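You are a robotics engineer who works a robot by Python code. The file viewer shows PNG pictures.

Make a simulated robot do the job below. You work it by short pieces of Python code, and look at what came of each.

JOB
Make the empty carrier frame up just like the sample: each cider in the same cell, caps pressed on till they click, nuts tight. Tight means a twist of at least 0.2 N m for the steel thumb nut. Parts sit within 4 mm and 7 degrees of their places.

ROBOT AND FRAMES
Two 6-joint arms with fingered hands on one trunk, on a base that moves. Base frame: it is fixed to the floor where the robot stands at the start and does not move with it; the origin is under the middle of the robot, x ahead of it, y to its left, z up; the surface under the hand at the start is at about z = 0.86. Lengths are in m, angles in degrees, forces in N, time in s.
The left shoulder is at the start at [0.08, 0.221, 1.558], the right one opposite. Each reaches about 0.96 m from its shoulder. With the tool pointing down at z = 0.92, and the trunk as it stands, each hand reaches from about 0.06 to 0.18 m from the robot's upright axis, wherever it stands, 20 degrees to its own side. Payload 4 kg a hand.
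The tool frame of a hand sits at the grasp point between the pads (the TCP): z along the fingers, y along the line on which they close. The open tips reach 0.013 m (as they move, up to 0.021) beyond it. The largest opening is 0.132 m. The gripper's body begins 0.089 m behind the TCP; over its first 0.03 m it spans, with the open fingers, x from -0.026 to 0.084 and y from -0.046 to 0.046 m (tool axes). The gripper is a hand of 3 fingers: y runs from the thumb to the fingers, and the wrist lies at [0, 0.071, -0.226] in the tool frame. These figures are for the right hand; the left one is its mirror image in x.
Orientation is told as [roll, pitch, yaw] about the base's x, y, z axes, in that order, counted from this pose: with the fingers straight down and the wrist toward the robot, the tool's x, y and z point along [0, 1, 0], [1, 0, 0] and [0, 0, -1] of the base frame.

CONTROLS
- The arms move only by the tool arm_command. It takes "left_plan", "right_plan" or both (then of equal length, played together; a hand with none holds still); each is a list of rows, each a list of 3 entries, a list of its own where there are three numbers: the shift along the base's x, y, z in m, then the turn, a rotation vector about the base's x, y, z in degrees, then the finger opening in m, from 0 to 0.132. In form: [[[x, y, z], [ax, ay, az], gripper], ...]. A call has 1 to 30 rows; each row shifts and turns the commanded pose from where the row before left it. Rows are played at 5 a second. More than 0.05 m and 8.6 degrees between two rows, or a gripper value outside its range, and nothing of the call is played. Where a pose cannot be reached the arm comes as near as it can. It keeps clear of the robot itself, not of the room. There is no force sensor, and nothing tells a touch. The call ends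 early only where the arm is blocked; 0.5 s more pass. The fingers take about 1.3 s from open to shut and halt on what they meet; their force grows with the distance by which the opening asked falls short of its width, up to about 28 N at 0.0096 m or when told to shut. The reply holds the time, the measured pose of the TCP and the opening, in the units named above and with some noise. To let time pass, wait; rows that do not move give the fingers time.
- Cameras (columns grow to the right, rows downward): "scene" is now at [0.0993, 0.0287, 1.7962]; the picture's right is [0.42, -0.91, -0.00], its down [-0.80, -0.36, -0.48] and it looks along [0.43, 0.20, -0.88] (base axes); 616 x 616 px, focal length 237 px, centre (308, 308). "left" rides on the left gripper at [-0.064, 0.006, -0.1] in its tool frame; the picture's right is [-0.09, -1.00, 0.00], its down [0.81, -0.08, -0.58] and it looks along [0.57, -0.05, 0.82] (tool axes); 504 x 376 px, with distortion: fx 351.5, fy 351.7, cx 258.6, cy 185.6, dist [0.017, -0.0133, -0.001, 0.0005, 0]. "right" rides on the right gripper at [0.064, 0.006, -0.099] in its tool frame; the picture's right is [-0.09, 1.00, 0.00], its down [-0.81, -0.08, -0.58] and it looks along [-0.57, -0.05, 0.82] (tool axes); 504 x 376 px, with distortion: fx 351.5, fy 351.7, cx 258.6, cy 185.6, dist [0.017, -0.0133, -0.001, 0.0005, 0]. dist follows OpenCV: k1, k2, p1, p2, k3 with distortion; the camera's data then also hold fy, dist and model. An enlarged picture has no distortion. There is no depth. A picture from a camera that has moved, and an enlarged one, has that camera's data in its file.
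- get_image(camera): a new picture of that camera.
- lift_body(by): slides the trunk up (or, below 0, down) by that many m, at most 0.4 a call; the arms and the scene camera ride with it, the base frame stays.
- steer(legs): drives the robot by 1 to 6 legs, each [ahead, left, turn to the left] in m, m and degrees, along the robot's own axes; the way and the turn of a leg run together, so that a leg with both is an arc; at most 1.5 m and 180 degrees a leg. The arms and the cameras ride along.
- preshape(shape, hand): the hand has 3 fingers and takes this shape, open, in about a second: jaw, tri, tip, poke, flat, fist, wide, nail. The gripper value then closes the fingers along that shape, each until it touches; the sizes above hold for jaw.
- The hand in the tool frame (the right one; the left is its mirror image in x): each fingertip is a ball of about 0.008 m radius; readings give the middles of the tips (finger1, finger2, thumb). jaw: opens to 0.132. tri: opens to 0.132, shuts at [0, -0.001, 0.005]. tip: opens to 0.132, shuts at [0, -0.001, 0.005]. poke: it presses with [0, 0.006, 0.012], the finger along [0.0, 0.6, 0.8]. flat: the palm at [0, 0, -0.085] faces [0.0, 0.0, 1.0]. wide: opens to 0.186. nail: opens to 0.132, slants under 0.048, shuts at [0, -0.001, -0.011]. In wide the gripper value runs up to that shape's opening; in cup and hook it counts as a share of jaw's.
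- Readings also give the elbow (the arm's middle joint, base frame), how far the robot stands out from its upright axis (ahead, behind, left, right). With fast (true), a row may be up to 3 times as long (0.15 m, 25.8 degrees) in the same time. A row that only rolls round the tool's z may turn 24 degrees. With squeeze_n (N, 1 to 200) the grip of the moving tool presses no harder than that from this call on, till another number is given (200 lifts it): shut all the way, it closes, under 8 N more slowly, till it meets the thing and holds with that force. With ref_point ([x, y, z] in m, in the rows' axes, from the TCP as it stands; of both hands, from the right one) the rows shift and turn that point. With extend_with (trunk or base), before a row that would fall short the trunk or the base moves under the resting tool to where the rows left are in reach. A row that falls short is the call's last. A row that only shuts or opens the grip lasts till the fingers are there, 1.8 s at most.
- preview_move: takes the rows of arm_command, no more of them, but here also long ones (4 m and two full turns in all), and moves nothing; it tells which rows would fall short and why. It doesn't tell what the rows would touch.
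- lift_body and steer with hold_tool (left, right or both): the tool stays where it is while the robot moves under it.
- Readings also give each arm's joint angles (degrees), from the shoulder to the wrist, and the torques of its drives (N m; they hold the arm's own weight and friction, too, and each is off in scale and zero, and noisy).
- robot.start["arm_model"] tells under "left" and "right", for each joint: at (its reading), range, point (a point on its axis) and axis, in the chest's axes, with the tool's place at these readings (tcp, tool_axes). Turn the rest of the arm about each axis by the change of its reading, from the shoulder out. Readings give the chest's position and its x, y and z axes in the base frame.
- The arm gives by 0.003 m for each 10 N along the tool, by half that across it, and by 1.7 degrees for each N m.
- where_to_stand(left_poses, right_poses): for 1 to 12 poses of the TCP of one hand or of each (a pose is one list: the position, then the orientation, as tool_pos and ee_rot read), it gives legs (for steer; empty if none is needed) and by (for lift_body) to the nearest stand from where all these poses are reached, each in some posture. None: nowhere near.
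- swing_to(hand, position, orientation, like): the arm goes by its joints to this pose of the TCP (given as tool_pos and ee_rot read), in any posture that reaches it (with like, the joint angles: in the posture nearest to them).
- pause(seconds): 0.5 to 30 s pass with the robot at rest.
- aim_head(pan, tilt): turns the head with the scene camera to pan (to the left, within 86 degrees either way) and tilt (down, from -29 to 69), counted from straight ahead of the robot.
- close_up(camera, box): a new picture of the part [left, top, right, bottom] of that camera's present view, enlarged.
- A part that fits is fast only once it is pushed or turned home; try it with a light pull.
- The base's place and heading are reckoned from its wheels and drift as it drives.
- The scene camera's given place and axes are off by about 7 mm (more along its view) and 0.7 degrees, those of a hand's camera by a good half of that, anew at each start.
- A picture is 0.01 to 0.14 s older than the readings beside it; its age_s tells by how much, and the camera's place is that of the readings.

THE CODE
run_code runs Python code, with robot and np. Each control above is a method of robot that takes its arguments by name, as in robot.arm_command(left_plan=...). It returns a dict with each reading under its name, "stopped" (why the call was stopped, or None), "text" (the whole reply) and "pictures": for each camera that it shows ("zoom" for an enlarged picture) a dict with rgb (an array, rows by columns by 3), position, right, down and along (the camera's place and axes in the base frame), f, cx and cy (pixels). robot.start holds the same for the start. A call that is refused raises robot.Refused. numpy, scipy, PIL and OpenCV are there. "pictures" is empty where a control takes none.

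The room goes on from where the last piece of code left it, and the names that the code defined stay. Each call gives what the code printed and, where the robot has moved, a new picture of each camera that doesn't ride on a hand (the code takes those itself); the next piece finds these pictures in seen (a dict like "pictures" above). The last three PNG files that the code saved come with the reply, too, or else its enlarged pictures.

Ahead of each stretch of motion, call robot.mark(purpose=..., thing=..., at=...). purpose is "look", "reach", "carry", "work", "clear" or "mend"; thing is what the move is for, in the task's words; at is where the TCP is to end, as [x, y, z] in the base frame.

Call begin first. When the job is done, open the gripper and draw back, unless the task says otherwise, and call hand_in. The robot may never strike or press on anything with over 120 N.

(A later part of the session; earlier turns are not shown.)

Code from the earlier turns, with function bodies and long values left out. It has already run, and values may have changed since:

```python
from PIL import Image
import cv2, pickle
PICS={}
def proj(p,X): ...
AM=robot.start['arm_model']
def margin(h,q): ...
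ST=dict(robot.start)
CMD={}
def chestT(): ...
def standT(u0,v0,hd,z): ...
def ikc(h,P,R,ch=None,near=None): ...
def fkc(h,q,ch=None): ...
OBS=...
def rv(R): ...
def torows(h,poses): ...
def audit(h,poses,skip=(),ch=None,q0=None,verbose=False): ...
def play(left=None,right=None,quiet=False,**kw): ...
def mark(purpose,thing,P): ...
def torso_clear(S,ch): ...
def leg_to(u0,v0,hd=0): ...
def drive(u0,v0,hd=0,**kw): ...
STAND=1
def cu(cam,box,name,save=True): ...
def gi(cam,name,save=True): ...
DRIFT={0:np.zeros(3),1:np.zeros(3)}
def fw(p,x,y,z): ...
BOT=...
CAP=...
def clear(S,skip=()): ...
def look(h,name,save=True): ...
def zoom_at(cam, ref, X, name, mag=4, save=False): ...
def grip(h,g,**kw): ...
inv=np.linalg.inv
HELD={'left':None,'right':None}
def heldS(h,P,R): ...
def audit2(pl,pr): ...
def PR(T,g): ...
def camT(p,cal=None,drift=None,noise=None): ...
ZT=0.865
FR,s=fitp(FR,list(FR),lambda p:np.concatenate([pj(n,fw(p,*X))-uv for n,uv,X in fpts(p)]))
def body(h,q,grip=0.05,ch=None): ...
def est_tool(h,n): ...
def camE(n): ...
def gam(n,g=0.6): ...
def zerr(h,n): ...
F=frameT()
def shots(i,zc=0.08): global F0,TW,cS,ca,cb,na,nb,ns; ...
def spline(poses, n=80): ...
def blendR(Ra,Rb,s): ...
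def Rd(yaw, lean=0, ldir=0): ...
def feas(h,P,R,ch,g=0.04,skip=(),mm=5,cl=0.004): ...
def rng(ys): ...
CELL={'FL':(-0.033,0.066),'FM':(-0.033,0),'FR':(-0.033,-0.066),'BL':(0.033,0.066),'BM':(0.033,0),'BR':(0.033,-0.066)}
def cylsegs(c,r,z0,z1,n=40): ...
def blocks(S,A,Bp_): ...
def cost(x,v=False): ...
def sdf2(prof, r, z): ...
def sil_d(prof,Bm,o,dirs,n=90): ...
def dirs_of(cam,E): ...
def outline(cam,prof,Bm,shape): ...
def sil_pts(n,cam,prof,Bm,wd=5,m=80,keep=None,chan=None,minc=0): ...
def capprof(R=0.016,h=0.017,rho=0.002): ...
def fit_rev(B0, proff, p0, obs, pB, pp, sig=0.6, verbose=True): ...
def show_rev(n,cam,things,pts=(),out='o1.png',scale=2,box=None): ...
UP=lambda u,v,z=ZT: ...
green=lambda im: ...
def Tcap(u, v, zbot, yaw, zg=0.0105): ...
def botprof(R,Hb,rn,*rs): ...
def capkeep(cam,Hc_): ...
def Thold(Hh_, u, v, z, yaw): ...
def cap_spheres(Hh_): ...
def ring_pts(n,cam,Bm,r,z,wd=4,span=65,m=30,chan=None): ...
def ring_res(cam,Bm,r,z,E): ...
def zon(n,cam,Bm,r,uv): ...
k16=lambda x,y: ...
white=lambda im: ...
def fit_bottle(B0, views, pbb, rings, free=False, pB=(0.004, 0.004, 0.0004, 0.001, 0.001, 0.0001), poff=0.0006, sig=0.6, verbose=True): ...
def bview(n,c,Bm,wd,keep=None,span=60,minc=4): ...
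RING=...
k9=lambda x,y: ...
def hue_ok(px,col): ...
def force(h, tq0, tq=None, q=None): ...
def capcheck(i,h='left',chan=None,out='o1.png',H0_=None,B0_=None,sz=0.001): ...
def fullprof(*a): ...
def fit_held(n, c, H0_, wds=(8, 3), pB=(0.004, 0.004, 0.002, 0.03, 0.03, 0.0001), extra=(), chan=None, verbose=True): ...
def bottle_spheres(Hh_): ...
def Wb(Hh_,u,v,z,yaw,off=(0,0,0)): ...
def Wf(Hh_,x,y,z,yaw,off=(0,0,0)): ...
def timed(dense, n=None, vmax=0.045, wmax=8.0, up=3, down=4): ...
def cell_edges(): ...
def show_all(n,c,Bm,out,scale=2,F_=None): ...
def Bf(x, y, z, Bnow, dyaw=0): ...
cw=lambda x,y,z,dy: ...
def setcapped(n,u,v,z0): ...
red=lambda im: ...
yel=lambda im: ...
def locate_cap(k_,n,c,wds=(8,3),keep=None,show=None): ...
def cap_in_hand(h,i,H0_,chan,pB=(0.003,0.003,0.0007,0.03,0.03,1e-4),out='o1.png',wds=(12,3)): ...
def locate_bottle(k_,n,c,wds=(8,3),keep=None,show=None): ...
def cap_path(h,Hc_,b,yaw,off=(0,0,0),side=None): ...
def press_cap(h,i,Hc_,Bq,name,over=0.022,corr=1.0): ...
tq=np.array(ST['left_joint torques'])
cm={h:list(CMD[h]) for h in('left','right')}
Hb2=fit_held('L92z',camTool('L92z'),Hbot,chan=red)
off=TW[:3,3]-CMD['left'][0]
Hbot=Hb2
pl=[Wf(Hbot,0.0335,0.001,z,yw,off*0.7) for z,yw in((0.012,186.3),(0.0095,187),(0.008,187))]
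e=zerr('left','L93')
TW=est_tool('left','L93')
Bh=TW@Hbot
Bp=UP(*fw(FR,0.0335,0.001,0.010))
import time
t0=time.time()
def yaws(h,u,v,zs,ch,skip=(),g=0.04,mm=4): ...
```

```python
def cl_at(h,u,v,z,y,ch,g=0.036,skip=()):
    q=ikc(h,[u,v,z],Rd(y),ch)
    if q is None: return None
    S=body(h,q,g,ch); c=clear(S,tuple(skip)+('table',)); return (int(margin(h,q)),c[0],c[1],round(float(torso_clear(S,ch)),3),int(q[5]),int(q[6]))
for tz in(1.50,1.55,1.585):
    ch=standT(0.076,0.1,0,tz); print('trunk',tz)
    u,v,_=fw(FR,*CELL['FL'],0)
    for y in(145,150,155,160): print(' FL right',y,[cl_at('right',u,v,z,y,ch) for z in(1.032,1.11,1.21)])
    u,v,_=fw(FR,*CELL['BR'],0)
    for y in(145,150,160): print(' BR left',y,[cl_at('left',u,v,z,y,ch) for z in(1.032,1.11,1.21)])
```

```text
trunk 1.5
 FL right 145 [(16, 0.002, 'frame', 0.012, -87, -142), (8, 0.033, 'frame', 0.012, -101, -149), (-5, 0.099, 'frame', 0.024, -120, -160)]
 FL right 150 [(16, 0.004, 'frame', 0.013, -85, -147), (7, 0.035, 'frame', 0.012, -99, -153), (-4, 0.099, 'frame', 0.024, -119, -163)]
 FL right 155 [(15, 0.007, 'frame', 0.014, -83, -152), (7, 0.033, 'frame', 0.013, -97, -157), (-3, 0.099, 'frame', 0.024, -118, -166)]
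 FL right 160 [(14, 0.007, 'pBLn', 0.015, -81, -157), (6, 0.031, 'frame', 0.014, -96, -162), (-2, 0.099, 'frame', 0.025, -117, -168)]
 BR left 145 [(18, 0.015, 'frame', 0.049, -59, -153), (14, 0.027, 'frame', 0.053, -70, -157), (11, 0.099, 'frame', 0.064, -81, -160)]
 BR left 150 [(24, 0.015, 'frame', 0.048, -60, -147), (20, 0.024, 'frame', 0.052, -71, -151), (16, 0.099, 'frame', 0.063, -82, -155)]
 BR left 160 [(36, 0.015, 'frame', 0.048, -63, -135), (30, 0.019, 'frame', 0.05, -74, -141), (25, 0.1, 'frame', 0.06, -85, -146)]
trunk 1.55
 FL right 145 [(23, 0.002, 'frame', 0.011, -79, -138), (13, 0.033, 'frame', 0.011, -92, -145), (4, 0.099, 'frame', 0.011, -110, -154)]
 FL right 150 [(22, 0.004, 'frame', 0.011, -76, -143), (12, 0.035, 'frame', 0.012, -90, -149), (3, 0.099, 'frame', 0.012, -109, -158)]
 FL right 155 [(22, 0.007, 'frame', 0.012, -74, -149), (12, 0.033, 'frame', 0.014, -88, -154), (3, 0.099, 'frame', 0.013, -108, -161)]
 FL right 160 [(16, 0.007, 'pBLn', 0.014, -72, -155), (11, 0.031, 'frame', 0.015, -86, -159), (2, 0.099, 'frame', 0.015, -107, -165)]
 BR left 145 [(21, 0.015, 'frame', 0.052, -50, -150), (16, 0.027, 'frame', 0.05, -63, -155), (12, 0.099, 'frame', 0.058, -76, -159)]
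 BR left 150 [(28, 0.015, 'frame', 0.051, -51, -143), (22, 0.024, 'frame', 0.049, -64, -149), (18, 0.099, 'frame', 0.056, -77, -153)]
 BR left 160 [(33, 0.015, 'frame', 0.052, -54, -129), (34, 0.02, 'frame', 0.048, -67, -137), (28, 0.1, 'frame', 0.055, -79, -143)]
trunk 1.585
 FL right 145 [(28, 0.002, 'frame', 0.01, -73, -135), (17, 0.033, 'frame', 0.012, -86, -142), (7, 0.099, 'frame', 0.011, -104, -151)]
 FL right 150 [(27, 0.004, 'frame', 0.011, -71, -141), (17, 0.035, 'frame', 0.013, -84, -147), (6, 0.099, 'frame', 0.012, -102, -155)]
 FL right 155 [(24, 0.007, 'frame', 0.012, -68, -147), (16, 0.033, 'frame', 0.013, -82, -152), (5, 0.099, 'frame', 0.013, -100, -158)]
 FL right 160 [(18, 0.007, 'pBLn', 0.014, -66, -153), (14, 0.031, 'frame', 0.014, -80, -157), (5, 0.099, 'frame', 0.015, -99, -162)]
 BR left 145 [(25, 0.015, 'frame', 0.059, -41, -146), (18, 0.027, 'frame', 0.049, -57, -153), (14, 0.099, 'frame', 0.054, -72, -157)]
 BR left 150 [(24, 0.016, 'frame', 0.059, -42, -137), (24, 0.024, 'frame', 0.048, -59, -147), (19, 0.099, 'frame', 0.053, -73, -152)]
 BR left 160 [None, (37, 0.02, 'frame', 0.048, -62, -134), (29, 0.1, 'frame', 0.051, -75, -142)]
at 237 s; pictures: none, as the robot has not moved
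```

```python
U1,V1=0.076,0.62; c0,_=chestT(); dS=np.array([U1-0.073,V1-0.193,0]); chN=standT(U1,V1,0,c0[2]); print(c0,chN[0])
for y in range(190,290,10): print(y,cl_at('left',*CAP['y2'],0.88,y,chN,0.048,('y2',)),cl_at('left',*BOT['b1'],1.0,y,chN,0.04,('b1','b1n')),cl_at('left',*BOT['b1'],1.05,y,chN,0.04,('b1','b1n')))
for y in range(145,175,5): print(y,cl_at('right',*CAP['y1'],0.88,y,chN,0.048,('y1',)),cl_at('right',*BOT['b5'],1.0,y,chN,0.04,('b5','b5n')),cl_at('right',*BOT['b5'],1.05,y,chN,0.04,('b5','b5n')))
P0,R0,_=CMD['left']; pre=np.array([*CAP['y2'],0.975])-dS+[-0.005,-0.005,0]
wp=[(P0,R0,0.04),(P0+[0,0,0.035],R0,0.04),(np.array([0.60,-0.165,1.115]),Rd(188),0.04),(np.array([0.715,-0.02,1.15]),Rd(200),0.044),(np.array([0.775,0.17,1.13]),Rd(220),0.048),(np.array([0.755,0.32,1.05]),Rd(242),0.048),(pre,Rd(255),0.048)]
pl=timed(spline(wp,160),vmax=0.046,wmax=8,up=3,down=4); audit('left',pl,verbose=True)
Pr,Rr,_=CMD['right']; print(Pr,Rr, rv(Rr@Rd(120).T))
```

```text
[0.0747 0.1906 1.3917] [0.0797 0.618  1.3917]
190 (7, 0.052, 'b2', 0.074, -65, -164) (0, 0.054, 'b2', 0.203, -67, -171) (0, 0.057, 'wall', 0.212, -73, -172)
200 (19, 0.052, 'b1', 0.076, -68, -152) (11, 0.049, 'b2', 0.204, -68, -160) (10, 0.059, 'wall', 0.212, -74, -161)
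210 (30, 0.052, 'b1', 0.079, -71, -141) (22, 0.045, 'b2', 0.206, -70, -149) (20, 0.059, 'b2n', 0.214, -76, -151)
220 (39, 0.054, 'b1', 0.084, -75, -131) (33, 0.042, 'b2', 0.211, -73, -138) (30, 0.056, 'b2n', 0.218, -79, -141)
230 (34, 0.059, 'b1', 0.092, -80, -121) (37, 0.036, 'b2n', 0.217, -77, -127) (32, 0.053, 'b2n', 0.223, -82, -131)
240 (29, 0.062, 'b2', 0.1, -85, -112) (34, 0.031, 'b2n', 0.225, -80, -117) (28, 0.051, 'b2n', 0.23, -86, -121)
250 (23, 0.062, 'b2', 0.11, -91, -104) (30, 0.028, 'b2n', 0.234, -84, -107) (25, 0.05, 'b2n', 0.237, -89, -111)
260 (18, 0.062, 'b2', 0.121, -96, -95) (27, 0.028, 'b2n', 0.247, -86, -96) (21, 0.051, 'b2n', 0.247, -93, -101)
270 (13, 0.062, 'b2', 0.133, -101, -86) None (19, 0.052, 'b2n', 0.258, -95, -90)
280 (8, 0.062, 'b2', 0.144, -106, -78) None None
145 (36, 0.06, 'nut1', 0.098, -78, -118) (13, 0.018, 'wall', 0.254, -57, -125) (29, 0.018, 'wall', 0.247, -67, -132)
150 (39, 0.062, 'nut1', 0.095, -75, -123) (22, 0.015, 'wall', 0.246, -58, -133) (32, 0.015, 'wall', 0.244, -67, -138)
155 (41, 0.065, 'nut1', 0.091, -73, -128) (26, 0.014, 'wall', 0.242, -58, -140) (27, 0.014, 'wall', 0.241, -66, -144)
160 (38, 0.068, 'nut1', 0.088, -71, -133) (24, 0.012, 'wall', 0.239, -57, -147) (21, 0.012, 'wall', 0.239, -65, -150)
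165 (33, 0.071, 'nut1', 0.085, -69, -138) (18, 0.011, 'wall', 0.237, -56, -153) (15, 0.011, 'wall', 0.238, -64, -156)
170 (27, 0.075, 'nut1', 0.082, -67, -144) (11, 0.01, 'wall', 0.235, -56, -160) (9, 0.01, 'wall', 0.237, -63, -162)
0 [ 0.5555 -0.1922  1.043 ] [ -60.   66.    0.   30.  -34.  -81. -112.] (0.002, 'pBMn', 25)
1 [ 0.5555 -0.1922  1.0651] [ -60.   66.    0.   33.  -34.  -84. -114.] (0.015, 'pBMn', 26)
2 [ 0.5556 -0.1921  1.0706] [ -60.   64.    0.   38.  -32.  -83. -120.] (0.02, 'pBMn', 26)
3 [ 0.5558 -0.192   1.0751] [ -60.   62.    0.   42.  -29.  -81. -129.] (0.025, 'pBMn', 26)
4 [ 0.5562 -0.1918  1.0791] [ -59.   61.    0.   46.  -25.  -80. -137.] (0.029, 'pBMn', 26)
5 [ 0.5568 -0.1915  1.0825] [ -58.   60.    0.   49.  -21.  -78. -145.] (0.032, 'pBMn', 26)
6 [ 0.5576 -0.191   1.0855] [ -58.   59.    0.   51.  -17.  -77. -153.] (0.035, 'pBMn', 26)
7 [ 0.5586 -0.1905  1.0881] [ -57.   59.    0.   53.  -12.  -76. -162.] (0.038, 'pBMn', 26)
8 [ 0.5598 -0.1899  1.0903] [ -56.   58.    0.   53.   -6.  -75. -170.] (0.04, 'pBMn', 26)
9 [ 0.5611 -0.1891  1.0923] [ -56.   58.    0.   54.   -1.  -75. -178.] (0.042, 'pBMn', 26)
10 [ 0.5627 -0.1883  1.0939] [-55.  58.   0.  54.   4. -75. 174.] (0.043, 'pBMn', 26)
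11 [ 0.5644 -0.1873  1.0954] [-54.  59.   0.  53.  10. -76. 165.] (0.045, 'pBMn', 26)
12 [ 0.5663 -0.1862  1.0967] [-53.  60.   0.  52.  15. -77. 157.] (0.045, 'pBMn', 26)
13 [ 0.5684 -0.185   1.0979] [-52.  61.   0.  50.  19. -79. 149.] (0.046, 'pBMn', 26)
14 [ 0.5706 -0.1836  1.099 ] [-52.  62.   0.  47.  24. -80. 141.] (0.047, 'pBMn', 26)
15 [ 0.5731 -0.1822  1.1001] [-51.  64.   0.  44.  28. -83. 133.] (0.047, 'pBMn', 26)
16 [ 0.5757 -0.1806  1.1012] [-50.  66.   0.  40.  31. -85. 125.] (0.048, 'pBMn', 26)
17 [ 0.5785 -0.1788  1.1024] [-50.  69.   0.  34.  34. -87. 116.] (0.049, 'pBMn', 26)
18 [ 0.5815 -0.177   1.1038] [-49.  73.   0.  26.  36. -88. 107.] (0.051, 'pBMn', 26)
left row 19 out of reach
[ 0.4404 -0.2755  1.0816] [[-0.6538 -0.6234  0.4287]
 [-0.4809  0.7799  0.4007]
 [-0.5842  0.0558 -0.8097]] [-43.7045 -33.9172 170.8569]
at 237 s; pictures: none, as the robot has not moved
```

```python
R0=np.array([[0,1,0],[1,0,0],[0,0,-1.]]).T
P0,R0_,_=CMD['left']; print(rv(R0_@Rd(187).T))
wp=[(P0,R0_,0.04),(P0+[0,0,0.035],R0_,0.04),(np.array([0.60,-0.165,1.115]),Rd(188),0.04),(np.array([0.715,-0.02,1.15]),Rd(200),0.044),(np.array([0.775,0.17,1.13]),Rd(220),0.048),(np.array([0.755,0.32,1.05]),Rd(242),0.048),(pre,Rd(255),0.048)]
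pl=timed(spline(wp,160),vmax=0.046,wmax=8,up=3,down=4); audit('left',pl,verbose=True)
Pr,Rr,_=CMD['right']; print(Pr,Rr)
```

```text
[-0.5213  3.1616 -0.    ]
0 [ 0.5555 -0.1922  1.0428] [ -60.   66.    0.   30.  -34.  -81. -112.] (0.002, 'pBMn', 25)
1 [ 0.5555 -0.1922  1.065 ] [ -60.   66.    0.   33.  -34.  -84. -114.] (0.015, 'pBMn', 26)
2 [ 0.5696 -0.1844  1.0928] [ -59.   67.    0.   36.  -35.  -86. -116.] (0.042, 'pBMn', 25)
3 [ 0.6012 -0.164   1.1156] [ -57.   67.    0.   39.  -36.  -87. -119.] (0.064, 'pBMn', 24)
4 [ 0.6322 -0.1355  1.1295] [ -53.   67.    0.   42.  -36.  -89. -121.] (0.075, 'frame', 28)
5 [ 0.6608 -0.1033  1.1395] [ -50.   66.    0.   45.  -35.  -90. -123.] (0.096, 'frame', 28)
6 [ 0.6869 -0.0682  1.1464] [ -47.   65.    0.   48.  -35.  -92. -125.] (0.104, 'sampleH', 8)
7 [ 0.7098 -0.0305  1.1498] [ -43.   64.    0.   52.  -35.  -93. -127.] (0.093, 'sampleH', 8)
8 [0.7288 0.0095 1.1493] [ -40.   62.    0.   55.  -35.  -95. -127.] (0.081, 'sampleH', 8)
9 [0.7463 0.0501 1.1465] [ -36.   61.    0.   58.  -36.  -97. -127.] (0.071, 'sampleH', 8)
10 [0.7611 0.0916 1.1421] [ -33.   59.    0.   61.  -36.  -98. -127.] (0.062, 'sampleH', 8)
11 [0.7717 0.1342 1.1361] [ -29.   57.    0.   64.  -36.  -99. -127.] (0.053, 'sampleH', 8)
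12 [0.7749 0.1776 1.1284] [ -26.   54.    0.   68.  -37. -101. -127.] (0.045, 'sampleH', 8)
13 [0.7725 0.2194 1.1142] [ -23.   51.    0.   72.  -38. -103. -126.] (0.042, 'sampleH', 8)
14 [0.7676 0.2585 1.0941] [ -20.   48.    0.   75.  -39. -104. -124.] (0.044, 'sampleH', 8)
15 [0.7609 0.295  1.0699] [ -17.   44.    0.   77.  -40. -105. -122.] (0.053, 'sampleH', 8)
16 [0.7523 0.3284 1.0422] [ -14.   41.    0.   79.  -41. -105. -118.] (0.065, 'sampleH', 8)
17 [0.7416 0.3505 1.0167] [ -12.   38.    0.   80.  -41. -105. -115.] (0.071, 'sampleH', 11)
18 [0.732  0.3645 0.9962] [ -11.   35.    0.   81.  -41. -105. -112.] (0.075, 'sampleH', 11)
19 [0.7252 0.3728 0.9822] [ -11.   33.    0.   81.  -42. -105. -110.] (0.079, 'sampleH', 11)
20 [0.7217 0.3767 0.975 ] [ -10.   33.    0.   81.  -42. -105. -109.] (0.08, 'sampleH', 12)
left 21 rows; joint margin (np.float64(9.9), 18) max dq 4.0 clear ((0.002, 'pBMn', 25), 0) q end [ -10.   33.    0.   81.  -42. -105. -109.]
[ 0.4404 -0.2755  1.0816] [[-0.6538 -0.6234  0.4287]
 [-0.4809  0.7799  0.4007]
 [-0.5842  0.0558 -0.8097]]
at 237 s; pictures: none, as the robot has not moved
```

```python
def audit_drive(qs,gs,st0,st1,tz,held=None,skip=('table',)):
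    for h in qs:
        o=[]
        for t_ in np.linspace(0,1,25):
            ch=standT(*(np.array(st0)*(1-t_)+np.array(st1)*t_),0,tz); S=body(h,qs[h],gs[h],ch)
            if HELD[h] is not None: P,R,_=fkc(h,qs[h],ch); S=np.r_[S,heldS(h,P,R)]
            o.append((clear(S,skip),round(t_,2)))
        print(h,'drive clear',min(o,key=lambda x:x[0][0]))
Rr2=blendR(Rr,Rd(150),0.35)
pr=timed(spline([(Pr,Rr,0.048),(Pr+[0.003,0,0.04],blendR(Rr,Rr2,0.4),0.048),(np.array([0.475,-0.255,1.17]),Rr2,0.048)]),n=12)
pr=[tuple(CMD['right'])]*2+pr
qr=audit('right',pr); ql=audit('left',pl); audit2(pl,pr)
audit_drive({'left':ql,'right':qr},{'left':0.048,'right':0.048},(0.073,0.193),(U1,V1),1.3917)
print(robot.preview_move(left_plan=torows('left',pl),right_plan=torows('right',pr+[pr[-1]]*(len(pl)-len(pr))))['text'])
```

```text
right 14 rows; joint margin (np.float64(-4.2), 13) max dq 2.6 clear ((0.028, 'frame', 26), 0) q end [  48.   23.    0.  139.   24. -119. -156.]
left 21 rows; joint margin (np.float64(9.9), 18) max dq 4.0 clear ((0.002, 'pBMn', 25), 0) q end [ -10.   33.    0.   81.  -42. -105. -109.]
hand to hand [0.069 0.07  0.09  0.127 0.147 0.169 0.192 0.213 0.232 0.25  0.265 0.278 0.289 0.298 0.306 0.311 0.315 0.317 0.318 0.319 0.319]
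left drive clear ((0.078, 'y1', 26), np.float64(0.42))
right drive clear ((0.036, 'sample', 8), np.float64(0.79))
right hand would fall short: row 10, 11, 13 (row 10: joint 5 at its end (1 is at the shoulder); short by 0.007 m and 1.0 degrees; the last pose is in reach with the trunk moved by 0.05 m; with extend_with the robot looks for a place from which the rows are in reach)
left fingertips at the last pose, as now bent (base frame): [[0.618, 0.486, 0.97], [0.642, 0.484, 0.97], [0.634, 0.542, 0.971]]
right fingertips at the last pose, as now bent (base frame): [[0.486, -0.144, 1.159], [0.498, -0.126, 1.17], [0.547, -0.171, 1.165]]
at 237 s; pictures: scene
```

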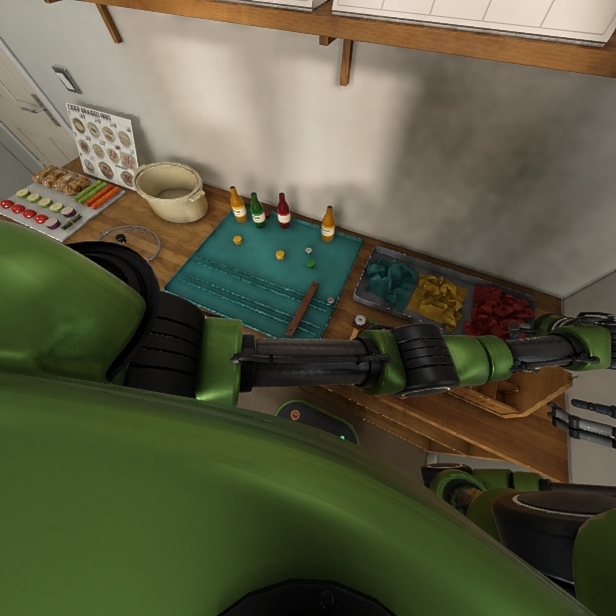

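```python
for tgt,Rr2 in (([0.47,-0.26,1.165],Rd(135,36,15)),([0.48,-0.26,1.165],Rd(140,36,0)),([0.47,-0.27,1.165],Rd(130,36,20)),([0.45,-0.27,1.165],Rr)):
    pr=[tuple(CMD['right'])]*2+timed(spline([(Pr,Rr,0.048),(Pr+[0.003,0,0.04],blendR(Rr,Rr2,0.35),0.048),(np.array(tgt),Rr2,0.048)]),n=10)
    qr=audit('right',pr); audit_drive({'right':qr},{'right':0.048},(0.073,0.193),(U1,V1),1.3917)
```

```text
right 12 rows; joint margin (np.float64(-1.8), 11) max dq 2.2 clear ((0.028, 'frame', 26), 0) q end [  55.    8.    0.  149.   28.  -95. -158.]
right drive clear ((0.028, 'sampleH', 24), np.float64(0.54))
right 12 rows; joint margin (np.float64(-4.5), 11) max dq 2.8 clear ((0.028, 'frame', 26), 0) q end [  50.    4.    0.  151.   23.  -86. -166.]
right drive clear ((0.025, 'sampleH', 24), np.float64(0.54))
right 12 rows; joint margin (np.float64(0.8), 11) max dq 1.8 clear ((0.028, 'frame', 26), 0) q end [  56.   11.    0.  146.   28. -100. -153.]
right drive clear ((0.03, 'sampleH', 24), np.float64(0.54))
right 12 rows; joint margin (np.float64(1.1), 11) max dq 2.0 clear ((0.028, 'frame', 26), 0) q end [  60.   19.    0.  140.   35. -114. -146.]
right drive clear ((0.038, 'sampleH', 24), np.float64(0.54))
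at 237 s; pictures: none, as the robot has not moved
```

```python
qn=np.array(ST['right_joint angles']); best=[]
rs=np.random.RandomState(0)
def dclear(h,q,g,st0,st1,tz,n=13):
    return min(clear(body(h,q,g,standT(*(np.array(st0)*(1-t_)+np.array(st1)*t_),0,tz)),('table',))[0] for t_ in np.linspace(0,1,n))
for i in range(1500):
    q=qn+rs.uniform(-1,1,7)*[20,22,0,12,20,14,20]+[-5,10,0,0,0,0,8]
    if margin('right',q)<7: continue
    P,R,_=fkc('right',q)
    if P[2]<1.15 or P[2]>1.2 or P[1]>-0.2: continue
    c=dclear('right',q,0.048,(0.073,0.193),(U1,V1),1.3917)
    if c>0.03 and torso_clear(body('right',q,0.048),chestT())>0.005: best.append((np.linalg.norm(P-Pr)+0.002*np.linalg.norm(rv(R@Rr.T)),q,P,c))
best.sort(key=lambda x:x[0])
for b in best[:5]: print(round(b[0],3),np.round(b[1]),b[2],b[3])
q=best[0][1]; P,Rr2,_=fkc('right',q); print(Rr2)
pr=[tuple(CMD['right'])]*2+timed(spline([(Pr,Rr,0.048),(Pr+[0.003,0,0.04],blendR(Rr,Rr2,0.35),0.048),(P,Rr2,0.048)]),n=10); qr=audit('right',pr); audit2(pl,pr)
print(robot.preview_move(left_plan=torows('left',pl),right_plan=torows('right',pr+[pr[-1]]*(len(pl)-len(pr))))['text'])
```

```text
0.138 [  50.   20.    0.  135.   22. -102. -153.] [ 0.5169 -0.2966  1.164 ] 0.042
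0.144 [  58.   24.    0.  130.   43. -106. -157.] [ 0.4966 -0.2954  1.1771] 0.045
0.146 [  64.   11.    0.  137.   45.  -96. -135.] [ 0.4839 -0.2672  1.1725] 0.044
0.15 [  48.   20.    0.  134.   37. -108. -151.] [ 0.5193 -0.2292  1.1612] 0.04
0.151 [  55.   16.    0.  134.   46. -108. -136.] [ 0.497  -0.2186  1.1658] 0.041
[[-0.6381 -0.611   0.4687]
 [-0.5814  0.7813  0.227 ]
 [-0.5049 -0.1277 -0.8537]]
right 12 rows; joint margin (np.float64(6.2), 5) max dq 2.6 clear ((0.028, 'frame', 26), 0) q end [  50.   20.    0.  135.   22. -102. -153.]
hand to hand [0.069 0.07  0.089 0.127 0.147 0.169 0.191 0.212 0.231 0.249 0.265 0.278 0.289 0.298 0.306 0.311 0.315 0.317 0.318 0.319 0.319]
every row is in reach
left fingertips at the last pose, as now bent (base frame): [[0.618, 0.486, 0.97], [0.642, 0.484, 0.97], [0.634, 0.542, 0.971]]
right fingertips at the last pose, as now bent (base frame): [[0.539, -0.173, 1.148], [0.551, -0.156, 1.161], [0.594, -0.207, 1.164]]
at 237 s; pictures: scene
```

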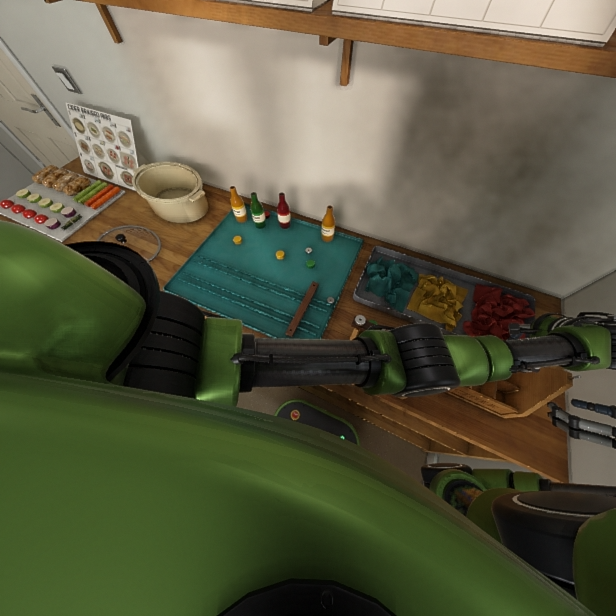

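```python
q=best[4][1]; P,Rr2,_=fkc('right',q)
pr=[tuple(CMD['right'])]*2+timed(spline([(Pr,Rr,0.048),(Pr+[0.003,0,0.04],blendR(Rr,Rr2,0.35),0.048),(P,Rr2,0.048)]),n=12); qr=audit('right',pr); audit2(pl,pr)
tx=robot.preview_move(left_plan=torows('left',pl),right_plan=torows('right',pr+[pr[-1]]*(len(pl)-len(pr))))['text']; print(tx[:60])
assert tx.startswith('every row')
mark('reach','yellow caps',[*CAP['y2'],0.88]); r=play(left=pl,right=pr)
gi('scene','S95',False); look('left','L95',False); look('right','R95',False)
ql,qr=[np.array(ST[h+'_joint angles']) for h in('left','right')]
audit_drive({'left':ql,'right':qr},{'left':0.048,'right':0.048},(0.073,0.193),(U1,V1),chestT()[0][2])
zoom_at('scene','S95',fw(FR,0,0,0.1),'S95z',mag=4,save=True); print(leg_to(U1,V1))
```

```text
right 14 rows; joint margin (np.float64(5.9), 8) max dq 3.2 clear ((0.028, 'frame', 26), 0) q end [  55.   16.    0.  134.   46. -107. -137.]
hand to hand [0.069 0.07  0.09  0.127 0.149 0.172 0.195 0.216 0.234 0.25  0.265 0.278 0.289 0.298 0.306 0.311 0.315 0.317 0.318 0.319 0.319]
every row is in reach
left fingertips at the last pose, as n
left P [0.7221 0.3771 0.9738] rpy [  -0.3    0.2 -105.1] err mm [ 0.4  0.4 -1.2] rot [ 0.3  0.2 -0.1] grip 0.0477 q [-10.9, 32.2, 0.0, 82.2, -42.1, -106.0, -109.3] tq [-0.04, 15.15, 0.2, 6.1, -0.54, 0.12, 0.09]
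right P [ 0.4987 -0.2156  1.1647] rpy [-50.5  -9.7 136.5] err mm [ 1.7  3.1 -1.1] rot [-0.1 -0.1 -0.1] grip 0.0469 q [55.9, 15.9, 0.0, 134.3, 47.1, -107.7, -136.5] tq [-2.13, 7.67, -0.56, 5.73, 0.25, 0.39, 0.16]
L95 tcp [0.7224 0.3758 0.9746] err mm [ 0.7 -0.9 -0.4] rot [ 0.36  0.15 -0.05]
R95 tcp [ 0.4997 -0.2163  1.1655] err mm [ 2.6  2.4 -0.3] rot [ 0.01 -0.13 -0.09]
left drive clear ((0.078, 'sampleH', 12), np.float64(0.0))
right drive clear ((0.042, 'sampleH', 24), np.float64(0.42))
[0.0026393298314395337, 0.4269502342078094, 0.0]
at 243 s; pictures: scene, S95z.png
```

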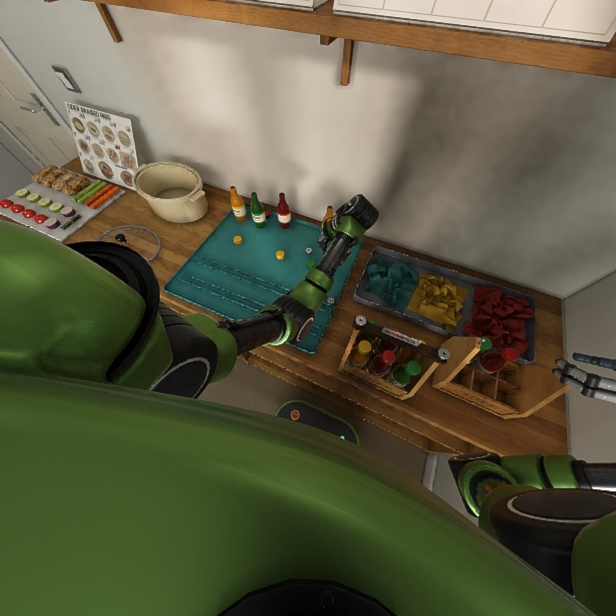

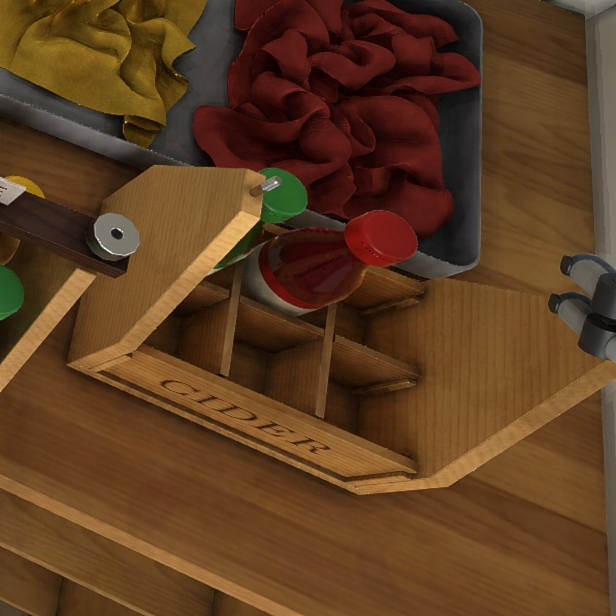

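```python
print(DRIFT, STAND)
cmb={h:list(CMD[h]) for h in CMD}; odo0=np.array(ST['robot x, y, heading'])
r=drive(U1,V1); print(r['stopped'], ST['robot x, y, heading'], chestT()[0])
STAND=2; DRIFT[2]=np.zeros_like(DRIFT[1])
gi('scene','S96',False); look('left','L96',True); look('right','R96',False)
```

```text
{0: array([-0.0001, -0.0016, -0.    ]), 1: array([0., 0., 0.])} 1
base T [0.0771 0.6225] -0.3000000000000007
None [-0.0486, 0.6254, 11.2] [0.0796 0.6207 1.3912]
L96 tcp [0.7279 0.8017 0.9738] err mm [ 1.7 -0.5 -0.9] rot [ 0.02 -0.04  0.  ]
R96 tcp [0.5023 0.2119 1.1658] err mm [-0.3  2.1  0.1] rot [ 0.2  -0.07 -0.11]
at 246 s; pictures: scene, L96.png
```

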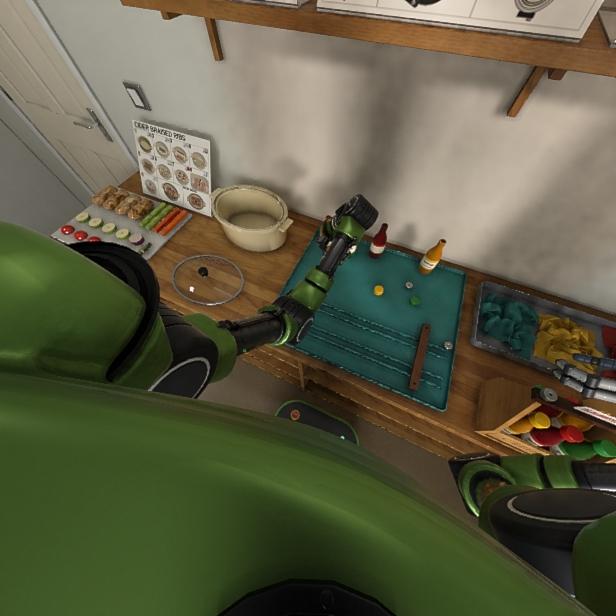

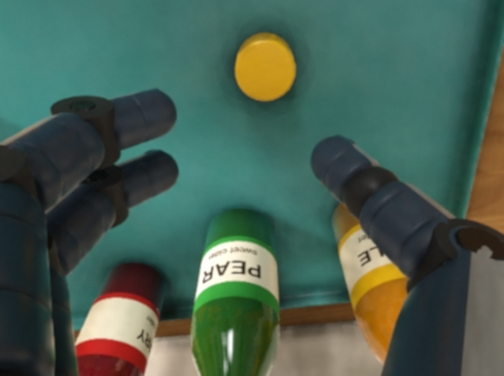

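```python
cu('left',[60,180,420,376],'L96z',True)
zoom_at('scene','S96',[0.88,0.56,0.93],'S96a',mag=6,save=True); zoom_at('scene','S96',[0.74,0.53,0.87],'S96b',mag=6,save=True)
```

```text
at 246 s; pictures: L96z.png, S96a.png, S96b.png
```

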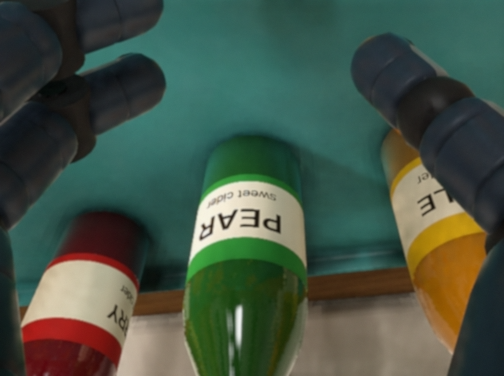

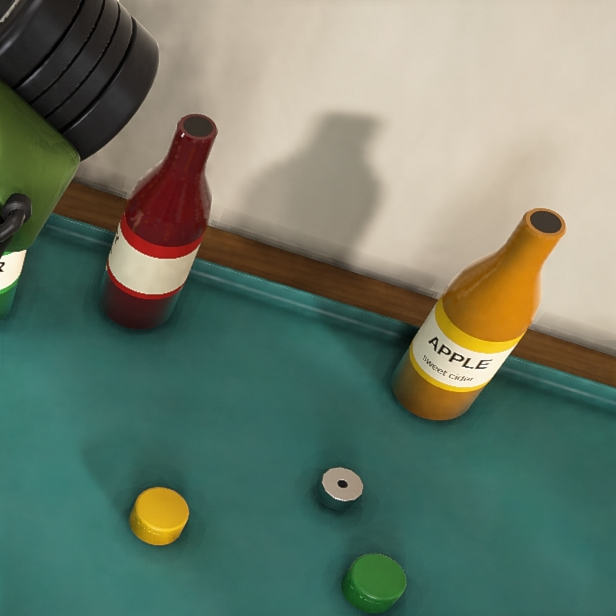

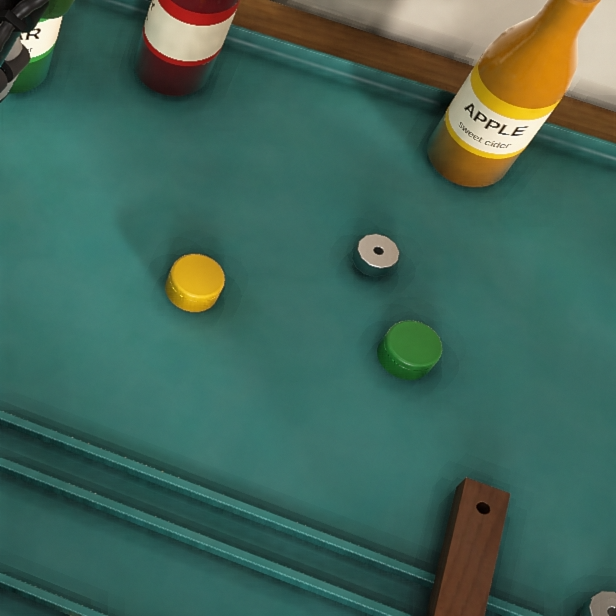

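```python
for b_,n_ in(('b5','S96a'),('b3','S96a')): locate_bottle(b_,n_,camT(n_))
locate_cap('y1','S96b',camT('S96b')); locate_cap('g1','S96b',camT('S96b'))
cu('left',[200,10,330,125],'L96c',False); locate_cap('y2','L96c',camE('L96c'))
print(RING)
def unwrap(n,c,u,v,z0=ZT,zr=(0.025,0.085),res=3):
    az=np.radians(np.arange(0,360,1/res)); zs=np.linspace(zr[1],zr[0],int((zr[1]-zr[0])/0.0267*57.3*res))
    A,Z=np.meshgrid(az,zs); X=np.stack([u+0.0267*np.cos(A),v+0.0267*np.sin(A),z0+Z],-1); Pp=np.array([proj(c,x) for x in X.reshape(-1,3)]).reshape(*A.shape,2).astype(np.float32)
    im=cv2.remap(PICS[n]['rgb'],Pp[...,0],Pp[...,1],cv2.INTER_LINEAR); d=c['position']-X; vis=(d[...,0]*np.cos(A)+d[...,1]*np.sin(A))>0.05*np.linalg.norm(d,axis=-1); im[~vis]=0
    for a in range(0,360,30): cv2.line(im,(a*res,0),(a*res,10),(0,255,255),1); cv2.putText(im,str(a),(a*res+2,22),0,0.4,(0,255,255),1)
    return im
def projN(c,X):
    d=X-c['position']; z=d@c['along']; return np.stack([c['cx']+c['f']*(d@c['right'])/z,c['cy']+c['f']*(d@c['down'])/z],-1)
def unwrap(n,c,u,v,z0=ZT,zr=(0.03,0.085),res=3):
    az=np.radians(np.arange(0,360,1/res)); zs=np.linspace(zr[1],zr[0],int((zr[1]-zr[0])/0.0267*57.3*res*0.5))
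    A,Z=np.meshgrid(az,zs); X=np.stack([u+0.0267*np.cos(A),v+0.0267*np.sin(A),z0+Z],-1); Pp=projN(c,X).astype(np.float32)
    im=cv2.remap(PICS[n]['rgb'],Pp[...,0],Pp[...,1],cv2.INTER_LINEAR); d=c['position']-X; vis=(d[...,0]*np.cos(A)+d[...,1]*np.sin(A))>0.05*np.linalg.norm(d,axis=-1); im[~vis]=0
    for a in range(0,360,30): cv2.line(im,(a*res,0),(a*res,10),(0,255,255),1); cv2.putText(im,str(a),(a*res+2,22),0,0.4,(0,255,255),1)
    return im
Image.fromarray(np.vstack([unwrap('S96a',camT('S96a'),*BOT['b5']),unwrap('S96a',camT('S96a'),*BOT['b3']),unwrap('L96z',camE('L96z'),*BOT['b3']),unwrap('L96z',camE('L96z'),*BOT['b2']),unwrap('L96z',camE('L96z'),*BOT['b1'])])).save('o1.png')
```

```text
shift [ 0. -0. -0.] tilt [ 0. -0.] sd [0.2 0.1 0.2] [0.01 0.01] offs [] res [0.46, 0.03, 0.03]
b5 [0.9051 0.4601]
shift [-0.   0.1 -0. ] tilt [0. 0.] sd [0.2 0.1 0.2] [0.01 0.01] offs [] res [0.43, 0.16, 0.09]
b3 [0.9    0.6661]
shift [ 0.  0. -0.] tilt [-0. -0.] sd [0.3 0.2 0.2] [0.01 0.01] prof mm [17.  17.5] res [0.04]
y1 [0.7277 0.6011]
shift [ 0. -0. -0.] tilt [0. 0.] sd [0.3 0.2 0.2] [0.01 0.01] prof mm [16.8 17.5] res [0.17]
g1 [0.7332 0.4647]
shift [-0.3  0.4 -0. ] tilt [-0.  0.] sd [0.1 0.1 0.2] [0.01 0.01] prof mm [17.  17.5] res [1.32]
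y2 [0.729  0.8103]
[0.0274 0.041  0.075 ]
at 246 s; pictures: o1.png
```

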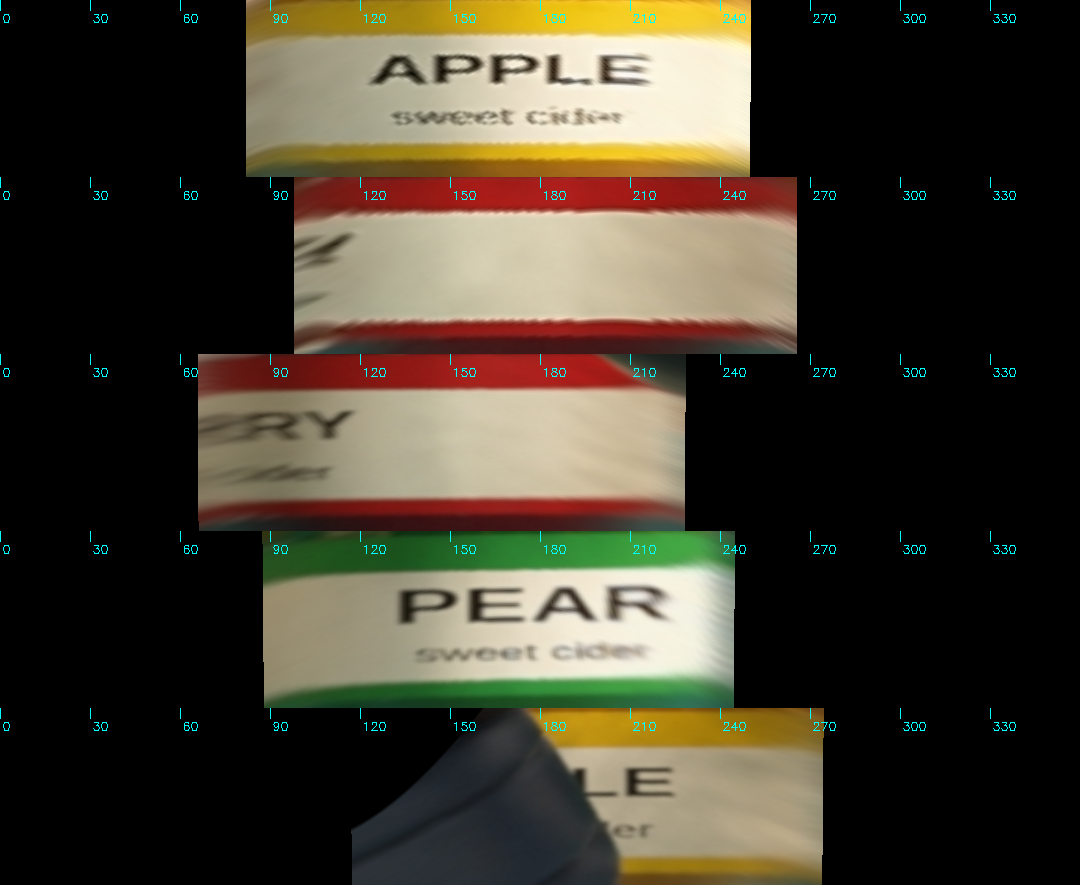

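```python
zoom_at('scene','S96',[0.45,0.10,0.96],'S96s',mag=6,save=True)
for n_,p in PICS.items():
    try: c=camT(n_)
    except Exception as e: continue
    X=np.array([0.448,0.10,0.94]); d=X-c['position']
    if d@c['along']<=0: continue
    x,y=projN(c,X); Hh,Ww=p['rgb'].shape[:2]
    if 0<x<Ww and 0<y<Hh and c['f']/np.linalg.norm(d)>900: print(n_,p['cam'],np.round(c['position'],2),int(c['f']/np.linalg.norm(d)),int(np.degrees(np.arctan2(-d[1],-d[0]))),end='; ')
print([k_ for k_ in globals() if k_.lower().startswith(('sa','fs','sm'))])
```

```text
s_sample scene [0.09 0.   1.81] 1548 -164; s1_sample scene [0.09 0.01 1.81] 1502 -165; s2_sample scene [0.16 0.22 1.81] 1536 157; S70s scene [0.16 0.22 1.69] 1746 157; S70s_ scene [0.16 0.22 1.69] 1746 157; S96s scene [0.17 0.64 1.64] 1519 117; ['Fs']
at 246 s; pictures: S96s.png
```

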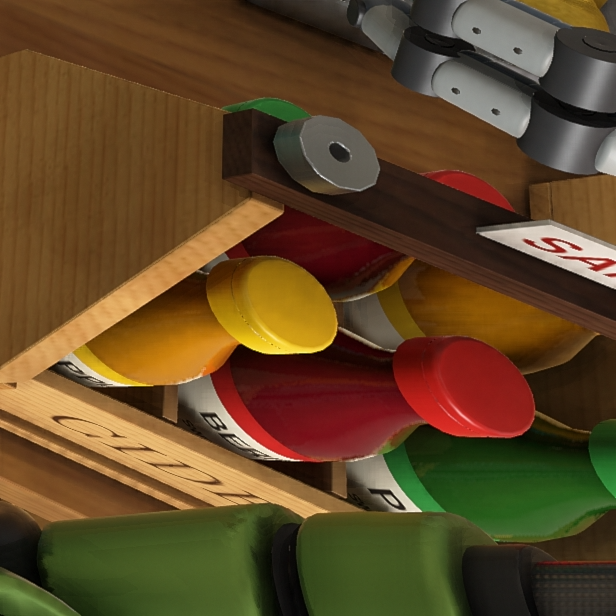

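```python
Image.fromarray(np.hstack([gam('s_sample',0.7) if isinstance(gam('s_sample',0.7),np.ndarray) else PICS['s_sample']['rgb'],PICS['S70s']['rgb']])).save('o1.png')
def views_of(X,minres=700):
    out=[]
    for n_,p in PICS.items():
        if n_.endswith('_'): continue
        try: c=camT(n_)
        except Exception as e: continue
        d=np.array(X)-c['position']
        if d@c['along']<=0: continue
        x,y=projN(c,np.array(X)); Hh,Ww=p['rgb'].shape[:2]
        if 0<x<Ww and 0<y<Hh and c['f']/np.linalg.norm(d)>minres: out.append((n_,int(c['f']/np.linalg.norm(d)),int(np.degrees(np.arctan2(-d[1],-d[0]))%360),int(np.degrees(np.arcsin(-d[2]/np.linalg.norm(d))))))
    return out
print('b4',views_of([*BOT['b4'],0.925])); print('b6',views_of([*BOT['b6'],0.925]))
print('sample back',views_of([0.49,0.10,0.94],500))
```

```text
b4 [('s_tray1', 1129, 233, 44), ('s1_tray', 727, 233, 44), ('s2_tray1', 1270, 227, 52), ('s2_tray2', 1270, 227, 52), ('s2_tray3', 1635, 227, 52), ('R2a', 786, 276, 29), ('R3z', 1054, 276, 29), ('R7z', 1267, 276, 29), ('R10z', 1262, 276, 29), ('R11z', 1262, 276, 29), ('S11y', 1486, 227, 52), ('S12y', 1487, 227, 52), ('L60', 1512, 222, 30), ('S70b4', 2297, 227, 48), ('S76b4', 2334, 227, 48), ('L78', 1463, 143, 73), ('L78z', 2516, 143, 73), ('S78z', 2739, 227, 48), ('L78b', 4619, 143, 73), ('L79', 1556, 142, 73), ('L79z', 2676, 142, 73), ('L80', 1624, 141, 72), ('L80z', 2792, 141, 72), ('L81', 1643, 141, 72), ('L81z', 2825, 141, 72), ('L82', 1662, 143, 72), ('L82z', 2858, 143, 72), ('L83', 1576, 141, 73), ('L83z', 2709, 141, 73), ('S83z', 2795, 227, 48)]
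b6 [('s_tray2', 1169, 209, 46), ('s1_tray', 752, 209, 46), ('s2_tray1', 1268, 196, 52), ('s2_tray2', 1268, 196, 52), ('L2', 726, 125, 51), ('L3', 1251, 133, 35), ('S4z', 1697, 196, 52), ('S11z', 2142, 196, 52), ('S11y', 1485, 196, 52), ('S12y', 1485, 196, 52), ('S13z', 1054, 196, 52), ('S14b', 1698, 196, 52), ('S15b', 1698, 196, 52), ('L16', 892, 104, 54), ('L21', 1153, 104, 41), ('S24z', 1849, 196, 48), ('R46', 798, 211, 60), ('S46z', 1396, 196, 48), ('S46nut1', 2739, 196, 48), ('R47', 882, 218, 58), ('R48', 883, 218, 58), ('L78', 717, 125, 28), ('L79', 730, 125, 26), ('L80', 734, 125, 25), ('L81', 737, 125, 25), ('L82', 740, 125, 25), ('L83', 732, 125, 26), ('S88b', 2061, 196, 48), ('L89', 1502, 97, 74), ('L89z', 2582, 97, 74), ('L89a', 1594, 98, 73), ('L89b', 1671, 97, 73), ('L89c', 1561, 97, 74), ('L89cz', 2684, 97, 74), ('L95', 1600, 187, 44), ('S96a', 1422, 160, 45), ('S96b', 1422, 160, 45)]
sample back [('s_sample', 1521, 193, 64), ('s_low', 585, 193, 64), ('a', 845, 193, 64), ('s1_sample', 1476, 193, 64), ('L1', 758, 56, 51), ('R1', 605, 282, 43), ('s2_sample', 1513, 160, 68), ('L2', 516, 74, 32), ('R2', 760, 334, 59), ('R3', 761, 335, 59), ('R4', 761, 335, 59), ('R16', 837, 285, 28), ('L16', 523, 62, 27), ('R21', 809, 285, 37), ('L35', 783, 33, 32), ('L37', 783, 33, 32), ('R43', 897, 304, 52), ('S70s', 1712, 160, 65), ('R76', 676, 252, 26), ('R84', 674, 252, 26), ('R86', 674, 252, 26), ('R87', 676, 252, 27), ('R90', 674, 252, 26), ('R91', 674, 252, 26), ('R94', 702, 252, 22), ('S96s', 1498, 120, 47)]
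at 246 s; pictures: o1.png
```

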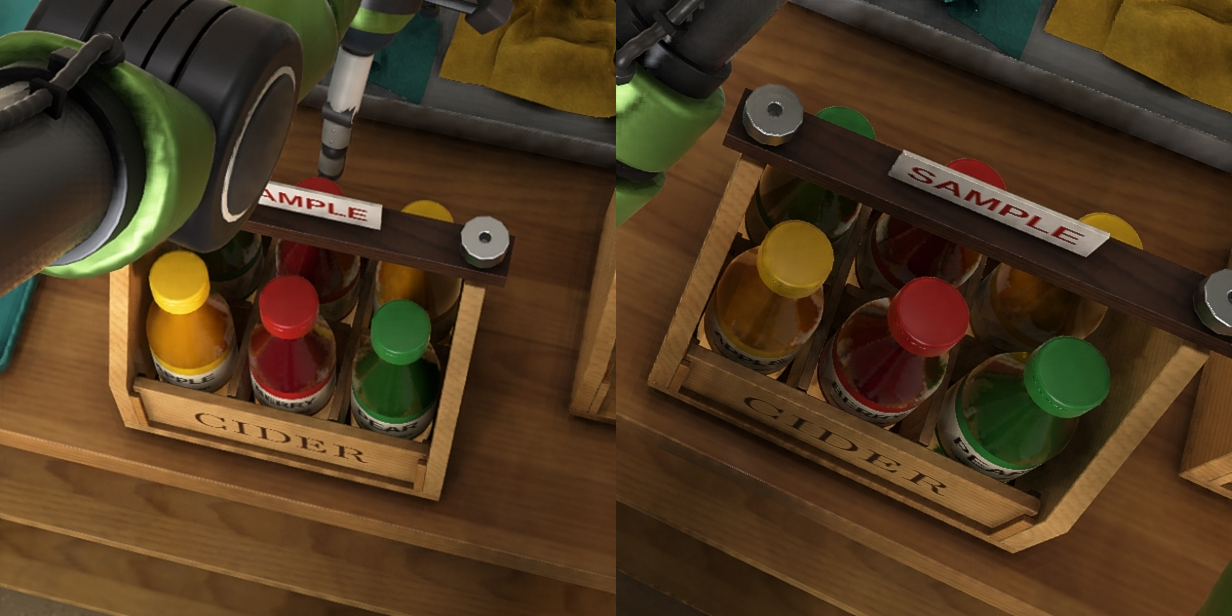

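```python
def lab(im,s): cv2.putText(im,s,(5,60),0,0.6,(255,255,255),1); return im
rows=[]
for b_,ns in(('b4',('S76b4','R11z','L78b')),('b6',('S88b','L21','L3','L89z','L78'))):
    for n_ in ns:
        rows.append(lab(unwrap(n_,camT(n_),*BOT[b_],zr=(0.04,0.08)),b_+' '+n_))
Image.fromarray(np.vstack(rows)).save('o1.png')
Image.fromarray(np.hstack([PICS['L35']['rgb'],PICS['R3']['rgb']])).save('o2.png')
```

```text
at 246 s; pictures: o1.png, o2.png
```

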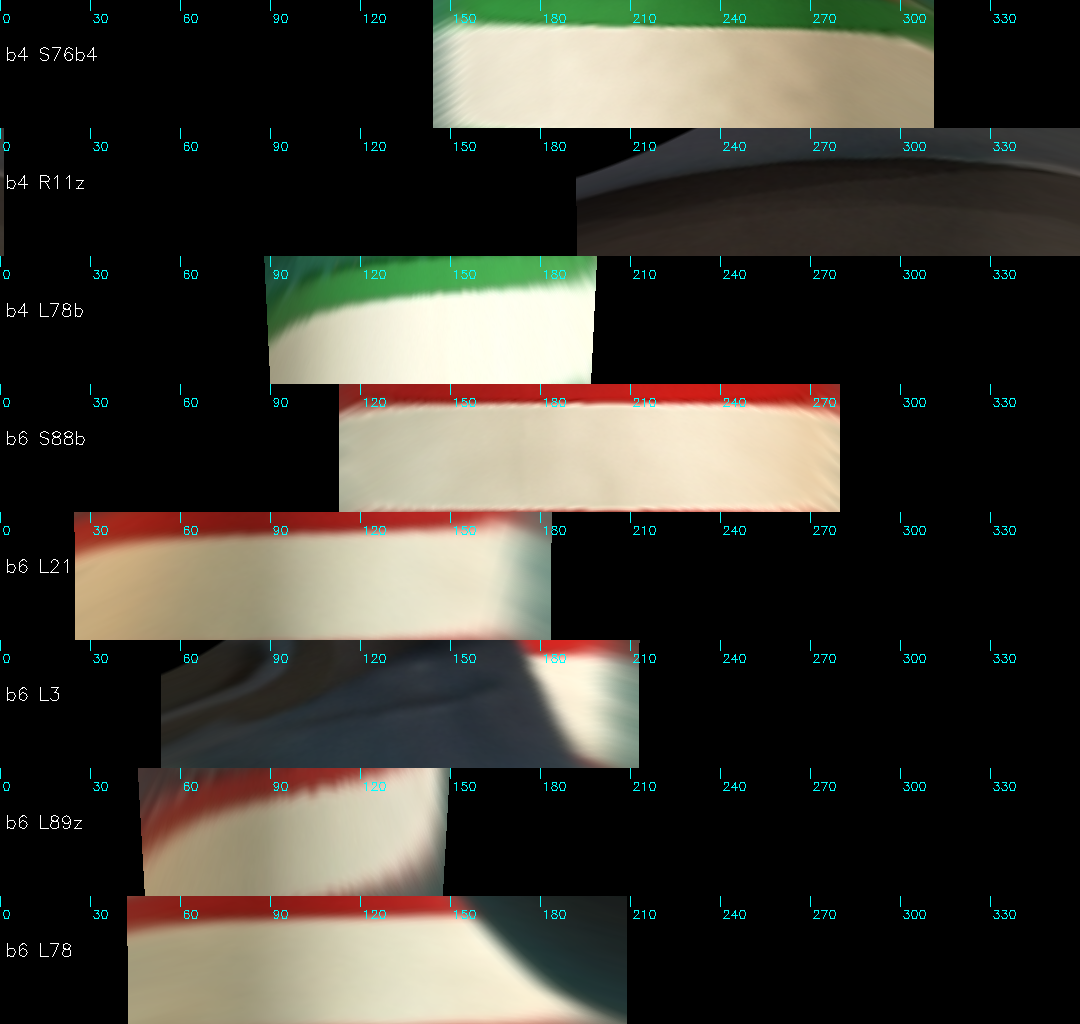

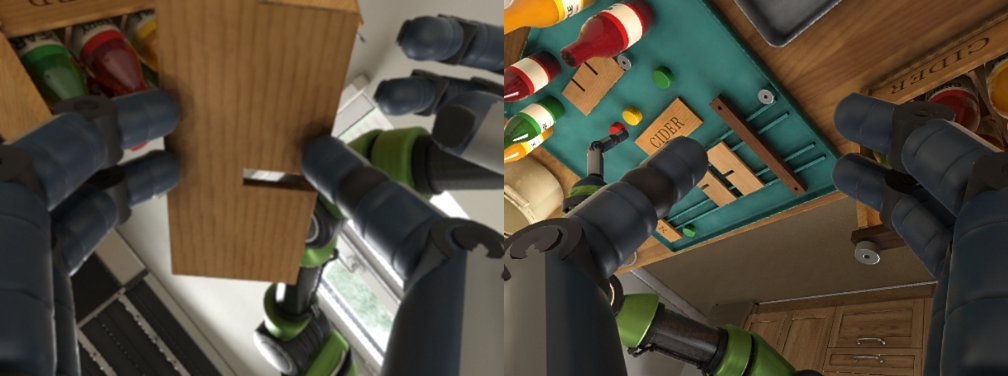

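```python
LAB={'b5':170,'b1':178,'b2':177.5,'b3':70}
locate_cap('y2','L96c',camE('L96c'),wds=(12,5,3),show='o1.png')
Tl=Tcap(*CAP['y2'],ZT,256); Tr=Tcap(*CAP['y1'],ZT,151)
Pl,Rl,_=CMD['left']; Pr,Rr,_=CMD['right']
gl=PR(Tl,0.048); gr=PR(Tr,0.048)
dl=spline([(Pl,Rl,0.048),(gl[0]+[0,0,0.045],gl[1],0.048),gl])
dr=spline([(Pr,Rr,0.048),(np.array([0.585,0.34,1.135]),blendR(Rr,gr[1],0.3),0.048),(np.array([0.68,0.51,1.03]),blendR(Rr,gr[1],0.75),0.048),(gr[0]+[-0.004,-0.01,0.06],gr[1],0.048),(gr[0]+[0,0,0.025],gr[1],0.048),gr],160)
pr=timed(dr,vmax=0.045,wmax=8,up=3,down=5); pl=[tuple(CMD['left'])]*(len(pr)-9)+timed(dl,n=9,up=2,down=5)
audit('right',pr,skip=('table','y1')); audit('left',pl,skip=('table','y2')); audit2(pl,pr)
```

```text
shift [-0.  0. -0.] tilt [0. 0.] sd [0.1 0.  0.2] [0.01 0.01] prof mm [17.  17.5] res [0.21]
y2 [0.7281 0.8111]
right 17 rows; joint margin (np.float64(7.8), 2) max dq 10.2 clear ((0.045, 'sampleH', 24), 0) q end [ -24.   31.    0.   68.  -31.  -76. -125.]
left 17 rows; joint margin (np.float64(9.8), 7) max dq 2.1 clear ((0.065, 'b2', 21), 15) q end [  -9.   30.    0.   70.  -39.  -95. -100.]
hand to hand [0.319 0.319 0.319 0.319 0.319 0.292 0.257 0.225 0.197 0.165 0.124 0.078 0.04  0.021 0.015 0.014 0.014]
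at 246 s; pictures: o1.png
```

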